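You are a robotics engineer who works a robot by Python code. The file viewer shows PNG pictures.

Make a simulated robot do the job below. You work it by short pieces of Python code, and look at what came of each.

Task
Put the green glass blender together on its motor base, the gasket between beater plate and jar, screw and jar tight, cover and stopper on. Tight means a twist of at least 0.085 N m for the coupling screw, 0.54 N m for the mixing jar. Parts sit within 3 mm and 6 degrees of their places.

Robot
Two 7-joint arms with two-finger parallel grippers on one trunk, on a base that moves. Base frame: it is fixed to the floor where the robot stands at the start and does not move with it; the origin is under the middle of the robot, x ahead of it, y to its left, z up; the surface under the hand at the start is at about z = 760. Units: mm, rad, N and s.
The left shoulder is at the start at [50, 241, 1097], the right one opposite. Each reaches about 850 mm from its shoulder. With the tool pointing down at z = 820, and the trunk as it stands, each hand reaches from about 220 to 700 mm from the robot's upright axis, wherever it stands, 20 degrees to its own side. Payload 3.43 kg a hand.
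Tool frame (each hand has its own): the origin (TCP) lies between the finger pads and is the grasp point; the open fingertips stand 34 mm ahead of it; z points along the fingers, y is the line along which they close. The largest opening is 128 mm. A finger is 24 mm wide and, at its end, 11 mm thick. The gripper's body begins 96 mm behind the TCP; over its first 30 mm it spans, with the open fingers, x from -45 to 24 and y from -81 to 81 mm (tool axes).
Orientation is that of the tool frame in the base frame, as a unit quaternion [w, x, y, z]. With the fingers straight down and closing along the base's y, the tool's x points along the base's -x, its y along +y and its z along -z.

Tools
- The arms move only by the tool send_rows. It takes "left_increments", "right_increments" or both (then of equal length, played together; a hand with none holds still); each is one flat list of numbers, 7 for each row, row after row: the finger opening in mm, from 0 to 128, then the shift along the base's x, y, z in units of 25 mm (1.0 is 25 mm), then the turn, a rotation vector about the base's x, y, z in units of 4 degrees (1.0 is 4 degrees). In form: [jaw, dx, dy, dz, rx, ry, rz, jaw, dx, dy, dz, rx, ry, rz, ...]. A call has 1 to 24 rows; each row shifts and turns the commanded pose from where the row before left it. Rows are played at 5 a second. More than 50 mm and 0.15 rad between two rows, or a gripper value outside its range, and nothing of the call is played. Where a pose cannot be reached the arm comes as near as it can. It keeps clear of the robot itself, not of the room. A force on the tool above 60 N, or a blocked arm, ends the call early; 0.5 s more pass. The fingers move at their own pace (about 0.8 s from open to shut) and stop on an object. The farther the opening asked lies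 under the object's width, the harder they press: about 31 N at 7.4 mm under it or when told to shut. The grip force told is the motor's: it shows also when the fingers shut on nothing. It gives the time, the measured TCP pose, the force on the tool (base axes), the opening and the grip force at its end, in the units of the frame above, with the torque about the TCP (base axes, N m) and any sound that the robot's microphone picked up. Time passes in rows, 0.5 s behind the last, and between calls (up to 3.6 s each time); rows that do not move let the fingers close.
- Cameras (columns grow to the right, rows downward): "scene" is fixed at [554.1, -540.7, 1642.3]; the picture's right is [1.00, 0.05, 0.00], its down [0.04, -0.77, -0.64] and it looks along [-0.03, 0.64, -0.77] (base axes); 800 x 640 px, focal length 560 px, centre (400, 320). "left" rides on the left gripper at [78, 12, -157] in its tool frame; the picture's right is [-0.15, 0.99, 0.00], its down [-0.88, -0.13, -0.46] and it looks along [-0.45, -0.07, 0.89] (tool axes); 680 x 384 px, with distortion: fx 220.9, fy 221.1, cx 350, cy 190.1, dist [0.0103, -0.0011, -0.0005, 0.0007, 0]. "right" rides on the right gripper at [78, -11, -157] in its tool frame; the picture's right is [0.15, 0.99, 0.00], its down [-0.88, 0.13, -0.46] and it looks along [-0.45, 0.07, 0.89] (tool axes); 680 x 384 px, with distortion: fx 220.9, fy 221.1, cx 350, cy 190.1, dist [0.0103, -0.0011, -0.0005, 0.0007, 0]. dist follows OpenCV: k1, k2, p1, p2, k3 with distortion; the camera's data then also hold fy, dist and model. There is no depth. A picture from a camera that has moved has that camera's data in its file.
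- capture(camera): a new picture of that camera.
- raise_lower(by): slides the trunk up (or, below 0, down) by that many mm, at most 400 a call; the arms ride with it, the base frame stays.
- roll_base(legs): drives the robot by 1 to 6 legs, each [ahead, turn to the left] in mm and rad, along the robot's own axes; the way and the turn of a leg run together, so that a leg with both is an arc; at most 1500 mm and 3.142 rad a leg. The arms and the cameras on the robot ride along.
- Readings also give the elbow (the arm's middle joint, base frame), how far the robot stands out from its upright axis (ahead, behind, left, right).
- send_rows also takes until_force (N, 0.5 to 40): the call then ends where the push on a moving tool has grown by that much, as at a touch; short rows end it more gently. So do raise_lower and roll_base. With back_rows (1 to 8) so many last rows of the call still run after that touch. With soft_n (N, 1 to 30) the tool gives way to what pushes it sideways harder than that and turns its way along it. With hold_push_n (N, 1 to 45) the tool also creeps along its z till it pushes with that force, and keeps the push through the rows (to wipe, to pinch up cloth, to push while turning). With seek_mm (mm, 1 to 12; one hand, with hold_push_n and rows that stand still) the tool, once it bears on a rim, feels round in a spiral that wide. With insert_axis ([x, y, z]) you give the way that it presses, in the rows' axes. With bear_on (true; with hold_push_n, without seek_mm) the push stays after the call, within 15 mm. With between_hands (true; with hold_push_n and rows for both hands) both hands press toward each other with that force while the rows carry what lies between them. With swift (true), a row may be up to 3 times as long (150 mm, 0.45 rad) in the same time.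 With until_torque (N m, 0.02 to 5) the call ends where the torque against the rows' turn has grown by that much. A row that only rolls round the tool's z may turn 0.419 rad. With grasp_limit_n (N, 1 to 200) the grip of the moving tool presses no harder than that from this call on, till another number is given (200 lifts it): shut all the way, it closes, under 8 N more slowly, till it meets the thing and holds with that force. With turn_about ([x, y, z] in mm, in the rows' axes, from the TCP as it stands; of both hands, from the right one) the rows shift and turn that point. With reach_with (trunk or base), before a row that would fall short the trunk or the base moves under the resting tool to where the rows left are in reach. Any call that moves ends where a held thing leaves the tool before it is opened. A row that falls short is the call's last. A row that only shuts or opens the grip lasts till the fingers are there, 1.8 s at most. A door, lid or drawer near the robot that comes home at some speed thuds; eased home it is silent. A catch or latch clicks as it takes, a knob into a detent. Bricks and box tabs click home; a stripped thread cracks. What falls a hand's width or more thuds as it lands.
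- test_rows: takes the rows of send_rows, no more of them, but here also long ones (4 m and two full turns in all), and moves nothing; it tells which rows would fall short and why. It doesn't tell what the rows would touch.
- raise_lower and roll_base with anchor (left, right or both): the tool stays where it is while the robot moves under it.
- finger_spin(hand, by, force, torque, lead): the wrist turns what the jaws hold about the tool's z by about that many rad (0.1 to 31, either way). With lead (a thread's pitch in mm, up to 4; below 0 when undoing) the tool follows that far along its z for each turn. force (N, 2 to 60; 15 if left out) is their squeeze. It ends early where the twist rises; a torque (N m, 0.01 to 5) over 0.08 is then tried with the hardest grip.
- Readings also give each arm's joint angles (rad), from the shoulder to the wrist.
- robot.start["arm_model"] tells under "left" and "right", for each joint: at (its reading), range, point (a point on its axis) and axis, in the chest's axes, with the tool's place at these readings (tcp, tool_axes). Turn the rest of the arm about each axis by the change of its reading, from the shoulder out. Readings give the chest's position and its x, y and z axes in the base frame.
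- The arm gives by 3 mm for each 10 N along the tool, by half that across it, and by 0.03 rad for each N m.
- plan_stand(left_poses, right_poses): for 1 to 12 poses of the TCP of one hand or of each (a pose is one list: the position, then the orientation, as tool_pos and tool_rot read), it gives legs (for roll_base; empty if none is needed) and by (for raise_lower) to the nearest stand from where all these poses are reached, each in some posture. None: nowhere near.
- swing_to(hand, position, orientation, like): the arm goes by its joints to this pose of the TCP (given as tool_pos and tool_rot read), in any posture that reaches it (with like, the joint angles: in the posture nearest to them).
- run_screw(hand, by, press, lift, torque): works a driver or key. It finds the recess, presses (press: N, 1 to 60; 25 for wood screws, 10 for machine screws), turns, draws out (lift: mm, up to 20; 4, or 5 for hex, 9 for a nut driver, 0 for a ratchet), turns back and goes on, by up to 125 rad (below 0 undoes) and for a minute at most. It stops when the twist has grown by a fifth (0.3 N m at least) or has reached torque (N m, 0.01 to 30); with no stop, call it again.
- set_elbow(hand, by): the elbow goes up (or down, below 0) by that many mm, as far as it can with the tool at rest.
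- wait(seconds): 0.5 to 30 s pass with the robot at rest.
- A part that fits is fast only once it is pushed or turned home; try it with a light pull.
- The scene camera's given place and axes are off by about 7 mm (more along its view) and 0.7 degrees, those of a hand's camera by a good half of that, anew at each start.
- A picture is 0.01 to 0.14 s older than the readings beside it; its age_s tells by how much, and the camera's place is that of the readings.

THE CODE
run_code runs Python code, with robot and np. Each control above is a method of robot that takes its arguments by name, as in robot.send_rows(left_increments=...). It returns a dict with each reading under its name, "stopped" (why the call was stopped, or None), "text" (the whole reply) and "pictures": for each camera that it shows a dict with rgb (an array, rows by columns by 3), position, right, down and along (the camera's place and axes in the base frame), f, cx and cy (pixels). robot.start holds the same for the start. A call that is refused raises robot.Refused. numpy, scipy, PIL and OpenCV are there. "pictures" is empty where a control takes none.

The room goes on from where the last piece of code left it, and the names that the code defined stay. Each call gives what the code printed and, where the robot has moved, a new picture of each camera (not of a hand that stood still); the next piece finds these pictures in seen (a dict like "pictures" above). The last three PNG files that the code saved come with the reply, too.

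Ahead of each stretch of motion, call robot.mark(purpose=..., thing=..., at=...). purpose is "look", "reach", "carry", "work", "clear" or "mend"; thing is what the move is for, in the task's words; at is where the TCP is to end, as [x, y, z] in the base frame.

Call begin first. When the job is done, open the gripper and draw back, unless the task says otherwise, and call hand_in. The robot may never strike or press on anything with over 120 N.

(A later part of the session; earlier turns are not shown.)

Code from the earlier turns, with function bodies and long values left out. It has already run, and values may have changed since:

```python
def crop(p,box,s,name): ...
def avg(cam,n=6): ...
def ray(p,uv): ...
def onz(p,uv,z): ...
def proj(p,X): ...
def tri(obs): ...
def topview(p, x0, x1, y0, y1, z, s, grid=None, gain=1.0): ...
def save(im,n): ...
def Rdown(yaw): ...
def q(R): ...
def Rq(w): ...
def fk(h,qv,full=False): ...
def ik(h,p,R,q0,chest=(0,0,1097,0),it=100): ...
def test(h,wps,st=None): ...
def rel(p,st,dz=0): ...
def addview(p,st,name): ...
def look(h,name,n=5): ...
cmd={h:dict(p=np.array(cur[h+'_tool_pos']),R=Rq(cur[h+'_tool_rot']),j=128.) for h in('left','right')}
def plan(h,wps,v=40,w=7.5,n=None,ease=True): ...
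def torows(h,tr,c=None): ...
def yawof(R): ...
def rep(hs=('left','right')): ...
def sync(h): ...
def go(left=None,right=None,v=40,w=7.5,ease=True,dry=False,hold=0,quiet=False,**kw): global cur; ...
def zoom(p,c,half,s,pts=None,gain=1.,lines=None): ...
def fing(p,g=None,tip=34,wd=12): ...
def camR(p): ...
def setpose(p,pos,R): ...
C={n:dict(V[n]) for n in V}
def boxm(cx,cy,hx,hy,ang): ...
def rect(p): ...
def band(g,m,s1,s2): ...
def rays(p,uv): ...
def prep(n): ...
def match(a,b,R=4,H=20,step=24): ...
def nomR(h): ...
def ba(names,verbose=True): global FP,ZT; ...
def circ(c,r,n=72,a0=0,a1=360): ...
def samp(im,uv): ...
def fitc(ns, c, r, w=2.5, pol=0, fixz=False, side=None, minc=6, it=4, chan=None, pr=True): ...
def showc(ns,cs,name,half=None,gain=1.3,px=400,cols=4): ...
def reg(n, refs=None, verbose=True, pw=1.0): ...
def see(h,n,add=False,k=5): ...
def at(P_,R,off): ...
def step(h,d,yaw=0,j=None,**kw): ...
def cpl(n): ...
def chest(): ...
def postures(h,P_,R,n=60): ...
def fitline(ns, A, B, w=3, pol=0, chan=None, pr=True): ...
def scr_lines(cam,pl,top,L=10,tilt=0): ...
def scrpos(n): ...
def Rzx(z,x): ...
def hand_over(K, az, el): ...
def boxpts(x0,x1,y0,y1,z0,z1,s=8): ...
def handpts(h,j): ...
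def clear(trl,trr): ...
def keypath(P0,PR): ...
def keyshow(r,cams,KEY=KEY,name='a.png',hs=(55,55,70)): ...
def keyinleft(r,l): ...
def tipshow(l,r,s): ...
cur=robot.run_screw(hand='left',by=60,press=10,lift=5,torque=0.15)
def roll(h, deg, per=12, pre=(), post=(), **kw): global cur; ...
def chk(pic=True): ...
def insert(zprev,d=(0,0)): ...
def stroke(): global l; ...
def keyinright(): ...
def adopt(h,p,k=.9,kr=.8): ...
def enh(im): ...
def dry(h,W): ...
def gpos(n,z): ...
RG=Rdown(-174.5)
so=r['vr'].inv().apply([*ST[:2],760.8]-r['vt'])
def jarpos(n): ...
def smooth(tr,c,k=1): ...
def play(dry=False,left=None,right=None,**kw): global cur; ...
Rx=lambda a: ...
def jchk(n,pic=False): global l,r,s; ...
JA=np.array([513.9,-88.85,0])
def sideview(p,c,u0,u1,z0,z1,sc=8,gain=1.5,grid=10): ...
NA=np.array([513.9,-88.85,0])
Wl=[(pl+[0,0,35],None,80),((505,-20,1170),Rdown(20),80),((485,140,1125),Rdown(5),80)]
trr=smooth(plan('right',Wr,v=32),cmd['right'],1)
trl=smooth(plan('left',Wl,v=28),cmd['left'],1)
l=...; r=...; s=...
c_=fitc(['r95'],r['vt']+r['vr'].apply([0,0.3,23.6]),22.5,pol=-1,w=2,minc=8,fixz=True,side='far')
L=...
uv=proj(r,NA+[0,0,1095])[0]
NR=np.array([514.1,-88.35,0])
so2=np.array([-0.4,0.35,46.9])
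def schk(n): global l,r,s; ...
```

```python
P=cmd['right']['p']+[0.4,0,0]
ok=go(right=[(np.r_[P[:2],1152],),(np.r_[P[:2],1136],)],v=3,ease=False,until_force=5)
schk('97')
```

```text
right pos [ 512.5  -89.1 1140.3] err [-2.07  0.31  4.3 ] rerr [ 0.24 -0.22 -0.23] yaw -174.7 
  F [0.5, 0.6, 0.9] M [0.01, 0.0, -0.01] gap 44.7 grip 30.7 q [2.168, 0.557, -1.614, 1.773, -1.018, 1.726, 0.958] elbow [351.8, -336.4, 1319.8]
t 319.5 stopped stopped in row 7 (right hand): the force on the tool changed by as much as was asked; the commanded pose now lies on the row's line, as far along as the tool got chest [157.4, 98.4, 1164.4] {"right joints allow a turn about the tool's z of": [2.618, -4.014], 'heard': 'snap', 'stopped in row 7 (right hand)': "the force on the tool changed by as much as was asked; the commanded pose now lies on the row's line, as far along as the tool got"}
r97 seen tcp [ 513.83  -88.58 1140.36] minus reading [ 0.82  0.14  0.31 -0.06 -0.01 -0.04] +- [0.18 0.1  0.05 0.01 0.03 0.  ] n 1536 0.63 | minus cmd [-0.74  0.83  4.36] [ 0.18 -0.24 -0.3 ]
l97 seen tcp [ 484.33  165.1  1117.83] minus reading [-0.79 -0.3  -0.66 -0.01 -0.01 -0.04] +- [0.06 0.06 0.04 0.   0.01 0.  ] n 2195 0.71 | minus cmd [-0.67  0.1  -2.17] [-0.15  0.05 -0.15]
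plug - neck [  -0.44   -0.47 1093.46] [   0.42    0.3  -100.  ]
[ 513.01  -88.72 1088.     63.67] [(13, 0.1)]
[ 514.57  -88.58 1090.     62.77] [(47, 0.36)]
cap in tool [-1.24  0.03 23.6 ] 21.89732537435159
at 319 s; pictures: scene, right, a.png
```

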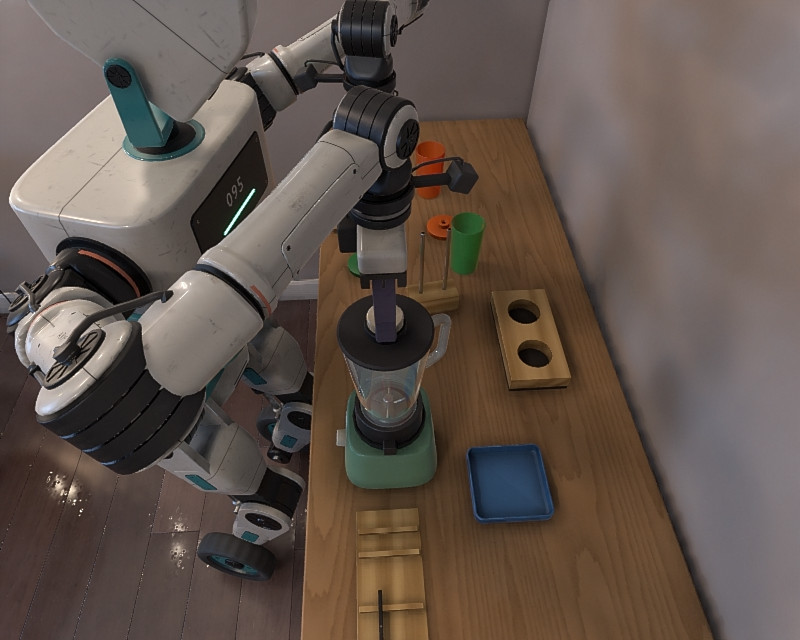

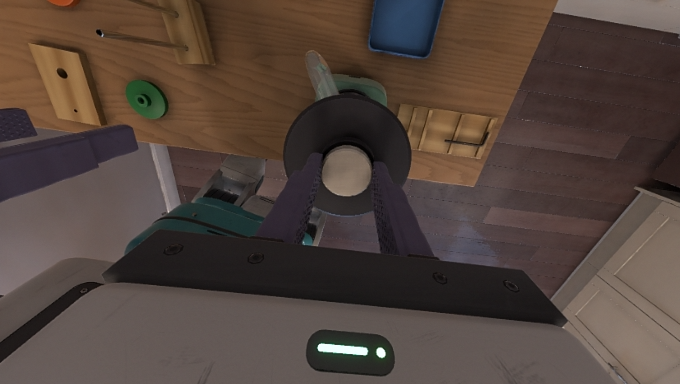

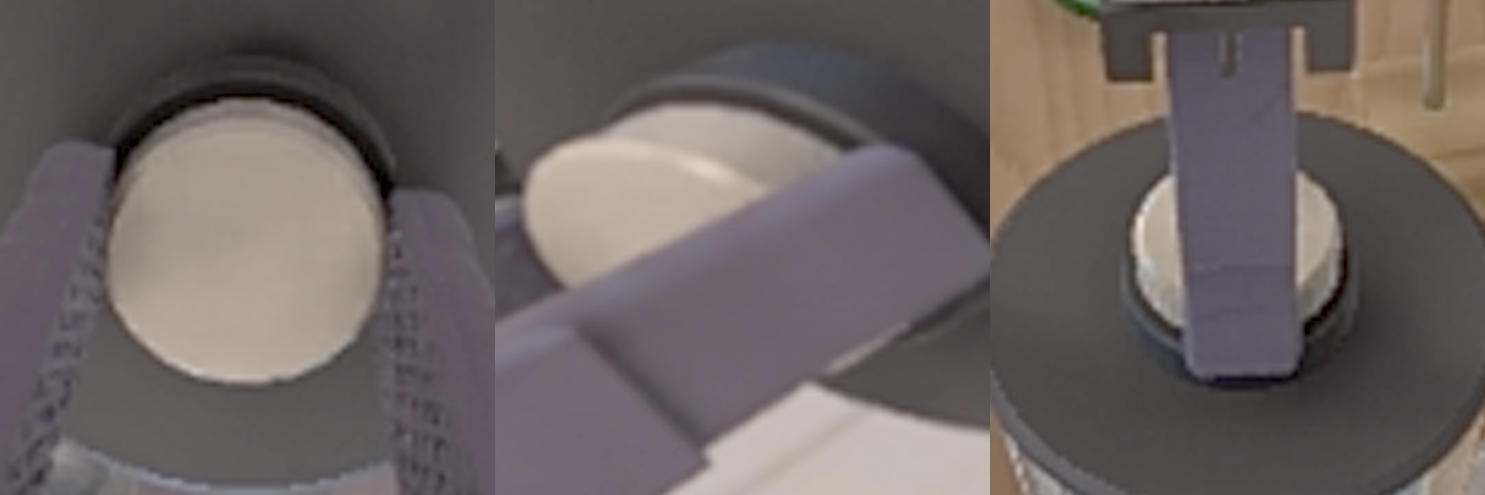

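```python
robot.mark(purpose='work',thing='stopper',at=[514,-88.5,1141])
cmd['right']['p'][2]=r['vt'][2]
ok=step('right',[0,0,1.3],ease=False,hold=3)
schk('98')
```

```text
right pos [ 512.4  -89.4 1140.3] err [-2.17  0.01 -1.36] rerr [ 0.23  0.01 -0.23] yaw -174.7 
  F [1.9, 2.0, -1.9] M [0.04, -0.16, 0.03] gap 44.7 grip 31.0 q [2.168, 0.559, -1.614, 1.772, -1.014, 1.728, 0.956] elbow [351.8, -336.4, 1319.8]
t 320.3 stopped None chest [157.7, 98.6, 1164.5] {'left_mean force': [-0.16, 0.07, 0.01], 'right_mean force': [1.34, 2.26, -2.71], "right joints allow a turn about the tool's z of": [2.618, -4.014]}
r98 seen tcp [ 513.73  -88.93 1140.33] minus reading [ 0.11  0.95  0.22 -0.03 -0.03 -0.02] +- [0.18 0.09 0.05 0.01 0.03 0.  ] n 1530 0.64 | minus cmd [-0.83  0.49 -1.33] [ 0.24 -0.05 -0.25]
l98 seen tcp [ 484.63  165.27 1117.85] minus reading [-0.7  -0.26 -0.64 -0.01 -0.01 -0.04] +- [0.06 0.06 0.04 0.   0.01 0.  ] n 2179 0.74 | minus cmd [-0.37  0.27 -2.15] [-0.17  0.06 -0.15]
plug - neck [  -0.69   -0.76 1093.43] [   0.09    0.42 -100.  ]
[ 513.46  -88.84 1088.     63.08] [(13, 0.09)]
[ 514.35  -88.71 1090.     62.69] [(46, 0.32)]
cap in tool [-1.3   0.04 23.6 ] 21.871425140919264
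at 320 s; pictures: scene, a.png
```

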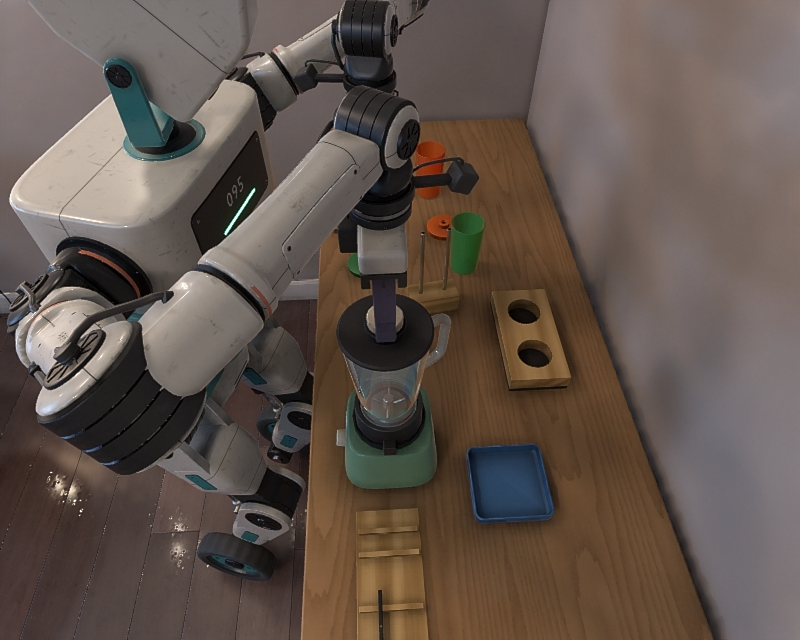

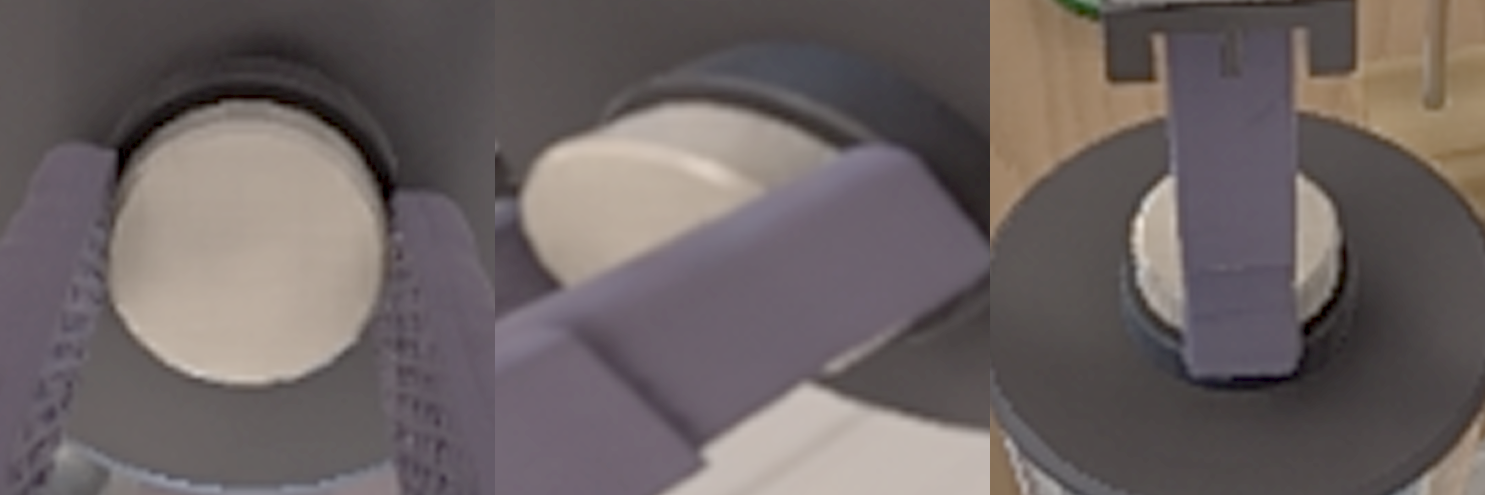

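```python
robot.mark(purpose='clear',thing='stopper',at=[485,-300,1120])
ok=go(right=[(None,None,76)],quiet=True); print(cur['right_finger_gap'],cur['right_contact_force'])
Wr=[(cmd['right']['p']+[0,0,45],RG,80),((505,-200,1180),Rx(10)*RG,80),((485,-300,1120),Rx(35)*RG,80)]
trr=smooth(plan('right',Wr,v=30),cmd['right'],1); print(np.array([t[0] for t in trr]).round())
if play(True,right=trr):
    ok=play(right=trr)
    r=see('right','r99'); l=see('left','l99'); s=see('scene','s99')
    save(np.hstack([sideview(r,JA.copy(),-110,110,840,1150,sc=2.8,grid=20),sideview(s,JA.copy(),-110,110,840,1150,sc=2.8,grid=20)]),'a.png')
    save(np.hstack([C['s0']['rgb'],s['rgb']]).astype(np.uint8),'b.png')
    save(zoom(l,proj(l,NA+[0,0,1050])[0],110,4,gain=1.6),'c.png')
```

```text
75.2 [0.2, 0.7, 0.0]
[[ 515.  -89. 1153.]
 [ 514.  -92. 1169.]
 [ 513. -104. 1181.]
 [ 511. -127. 1184.]
 [ 509. -154. 1183.]
 [ 506. -181. 1180.]
 [ 503. -206. 1174.]
 [ 499. -230. 1162.]
 [ 494. -254. 1148.]
 [ 490. -275. 1135.]
 [ 487. -290. 1126.]
 [ 485. -300. 1120.]]
12 every row is in reach
right pos [ 485.9 -300.7 1120.7] err [ 0.9 -0.7  0.7] rerr [0.19 0.12 0.19] yaw -175.3 
  F [0.2, 0.5, 0.0] M [0.04, 0.0, -0.02] gap 79.4 grip 0.1 q [1.934, 1.258, -1.557, 1.56, -0.831, 1.798, 0.215] elbow [204.2, -451.1, 1206.7]
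t 324.0 stopped None chest [157.4, 98.4, 1164.4] {"right joints allow a turn about the tool's z of": [2.793, -3.316]}
r99 seen tcp [ 485.89 -300.83 1120.93] minus reading [ 0.06 -0.18  0.32  0.   -0.04 -0.04] +- [0.25 0.09 0.09 0.01 0.04 0.01] n 763 0.55 | minus cmd [ 0.89 -0.83  0.93] [0.17 0.11 0.06]
l99 seen tcp [ 484.38  164.96 1117.89] minus reading [-0.72 -0.38 -0.61 -0.01 -0.02 -0.04] +- [0.06 0.06 0.04 0.   0.01 0.  ] n 2162 0.76 | minus cmd [-0.62 -0.04 -2.11] [-0.15  0.04 -0.15]
at 324 s; pictures: scene, right, a.png, b.png, c.png
```

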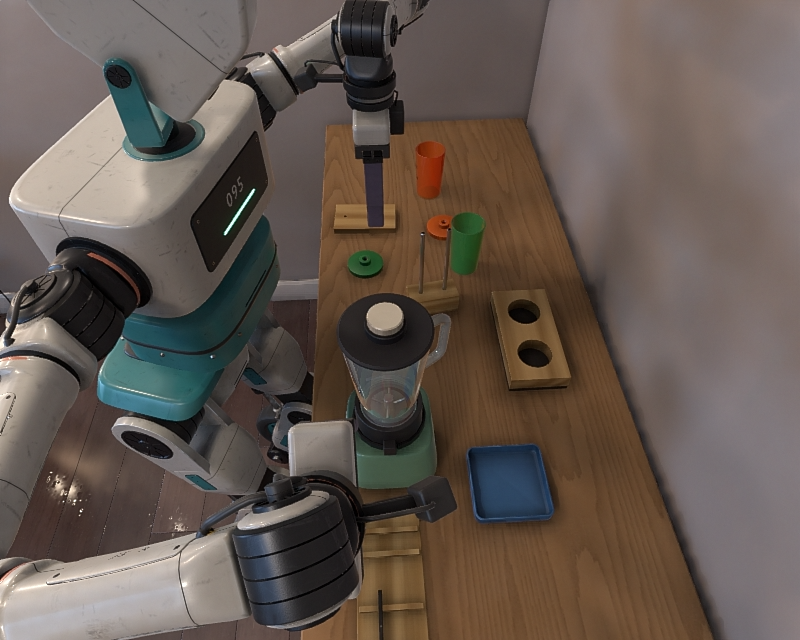

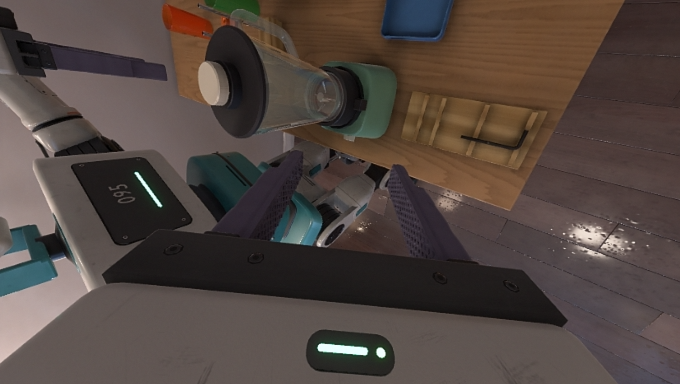

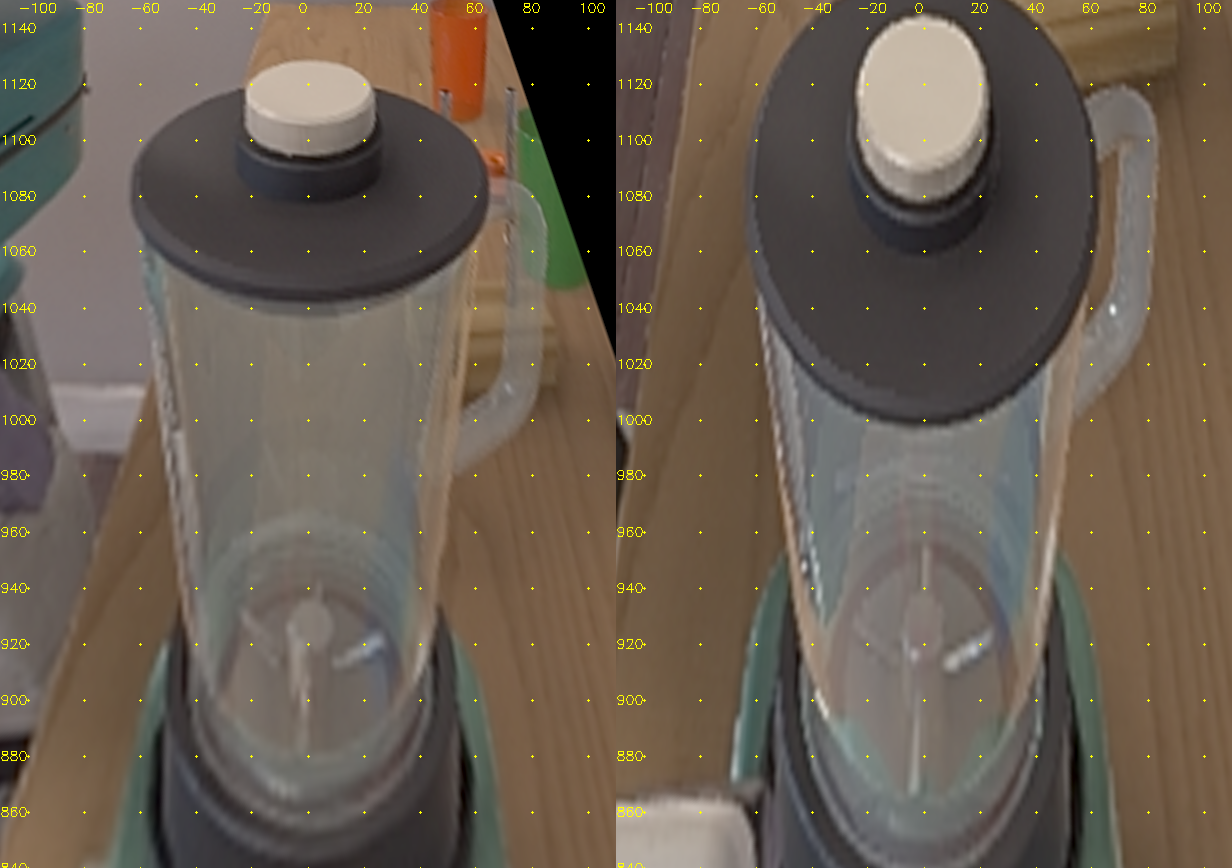

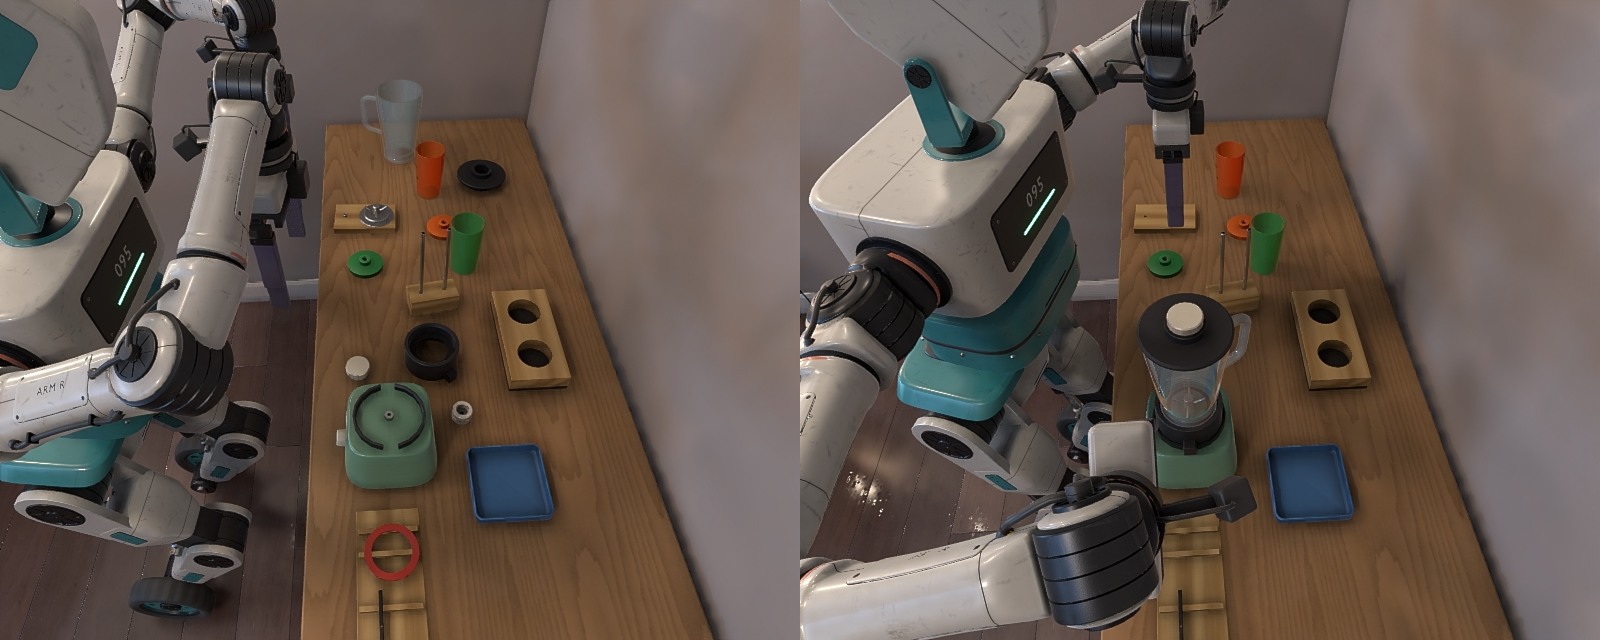

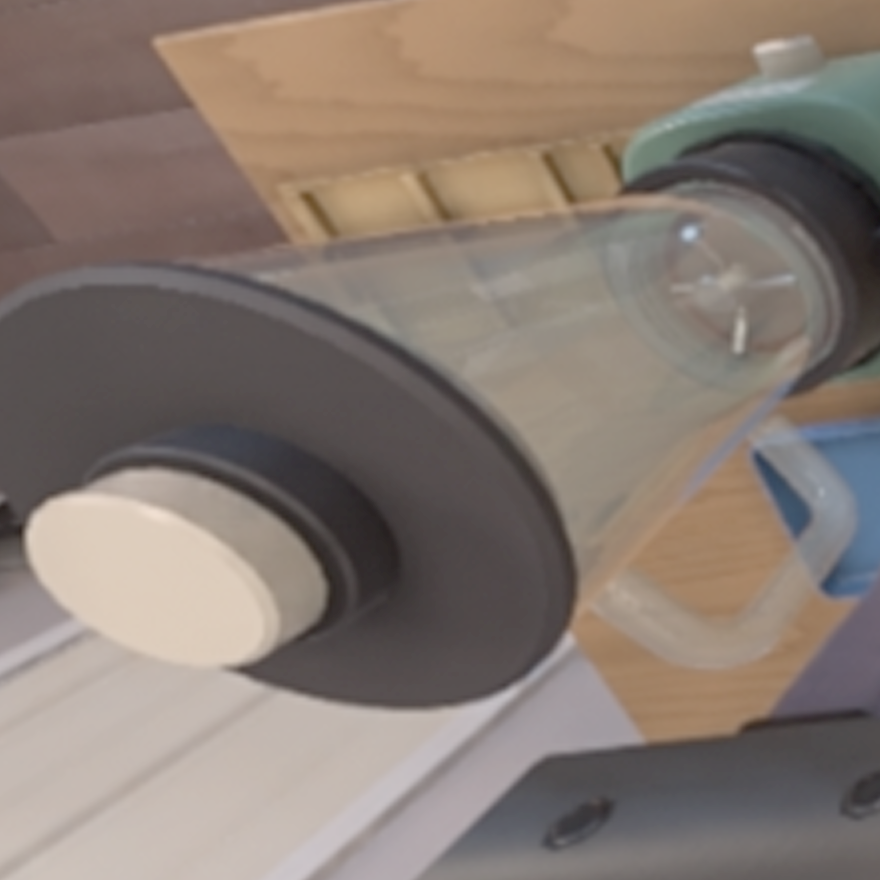

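Request:
hand_in()

```text
Handed in.
```

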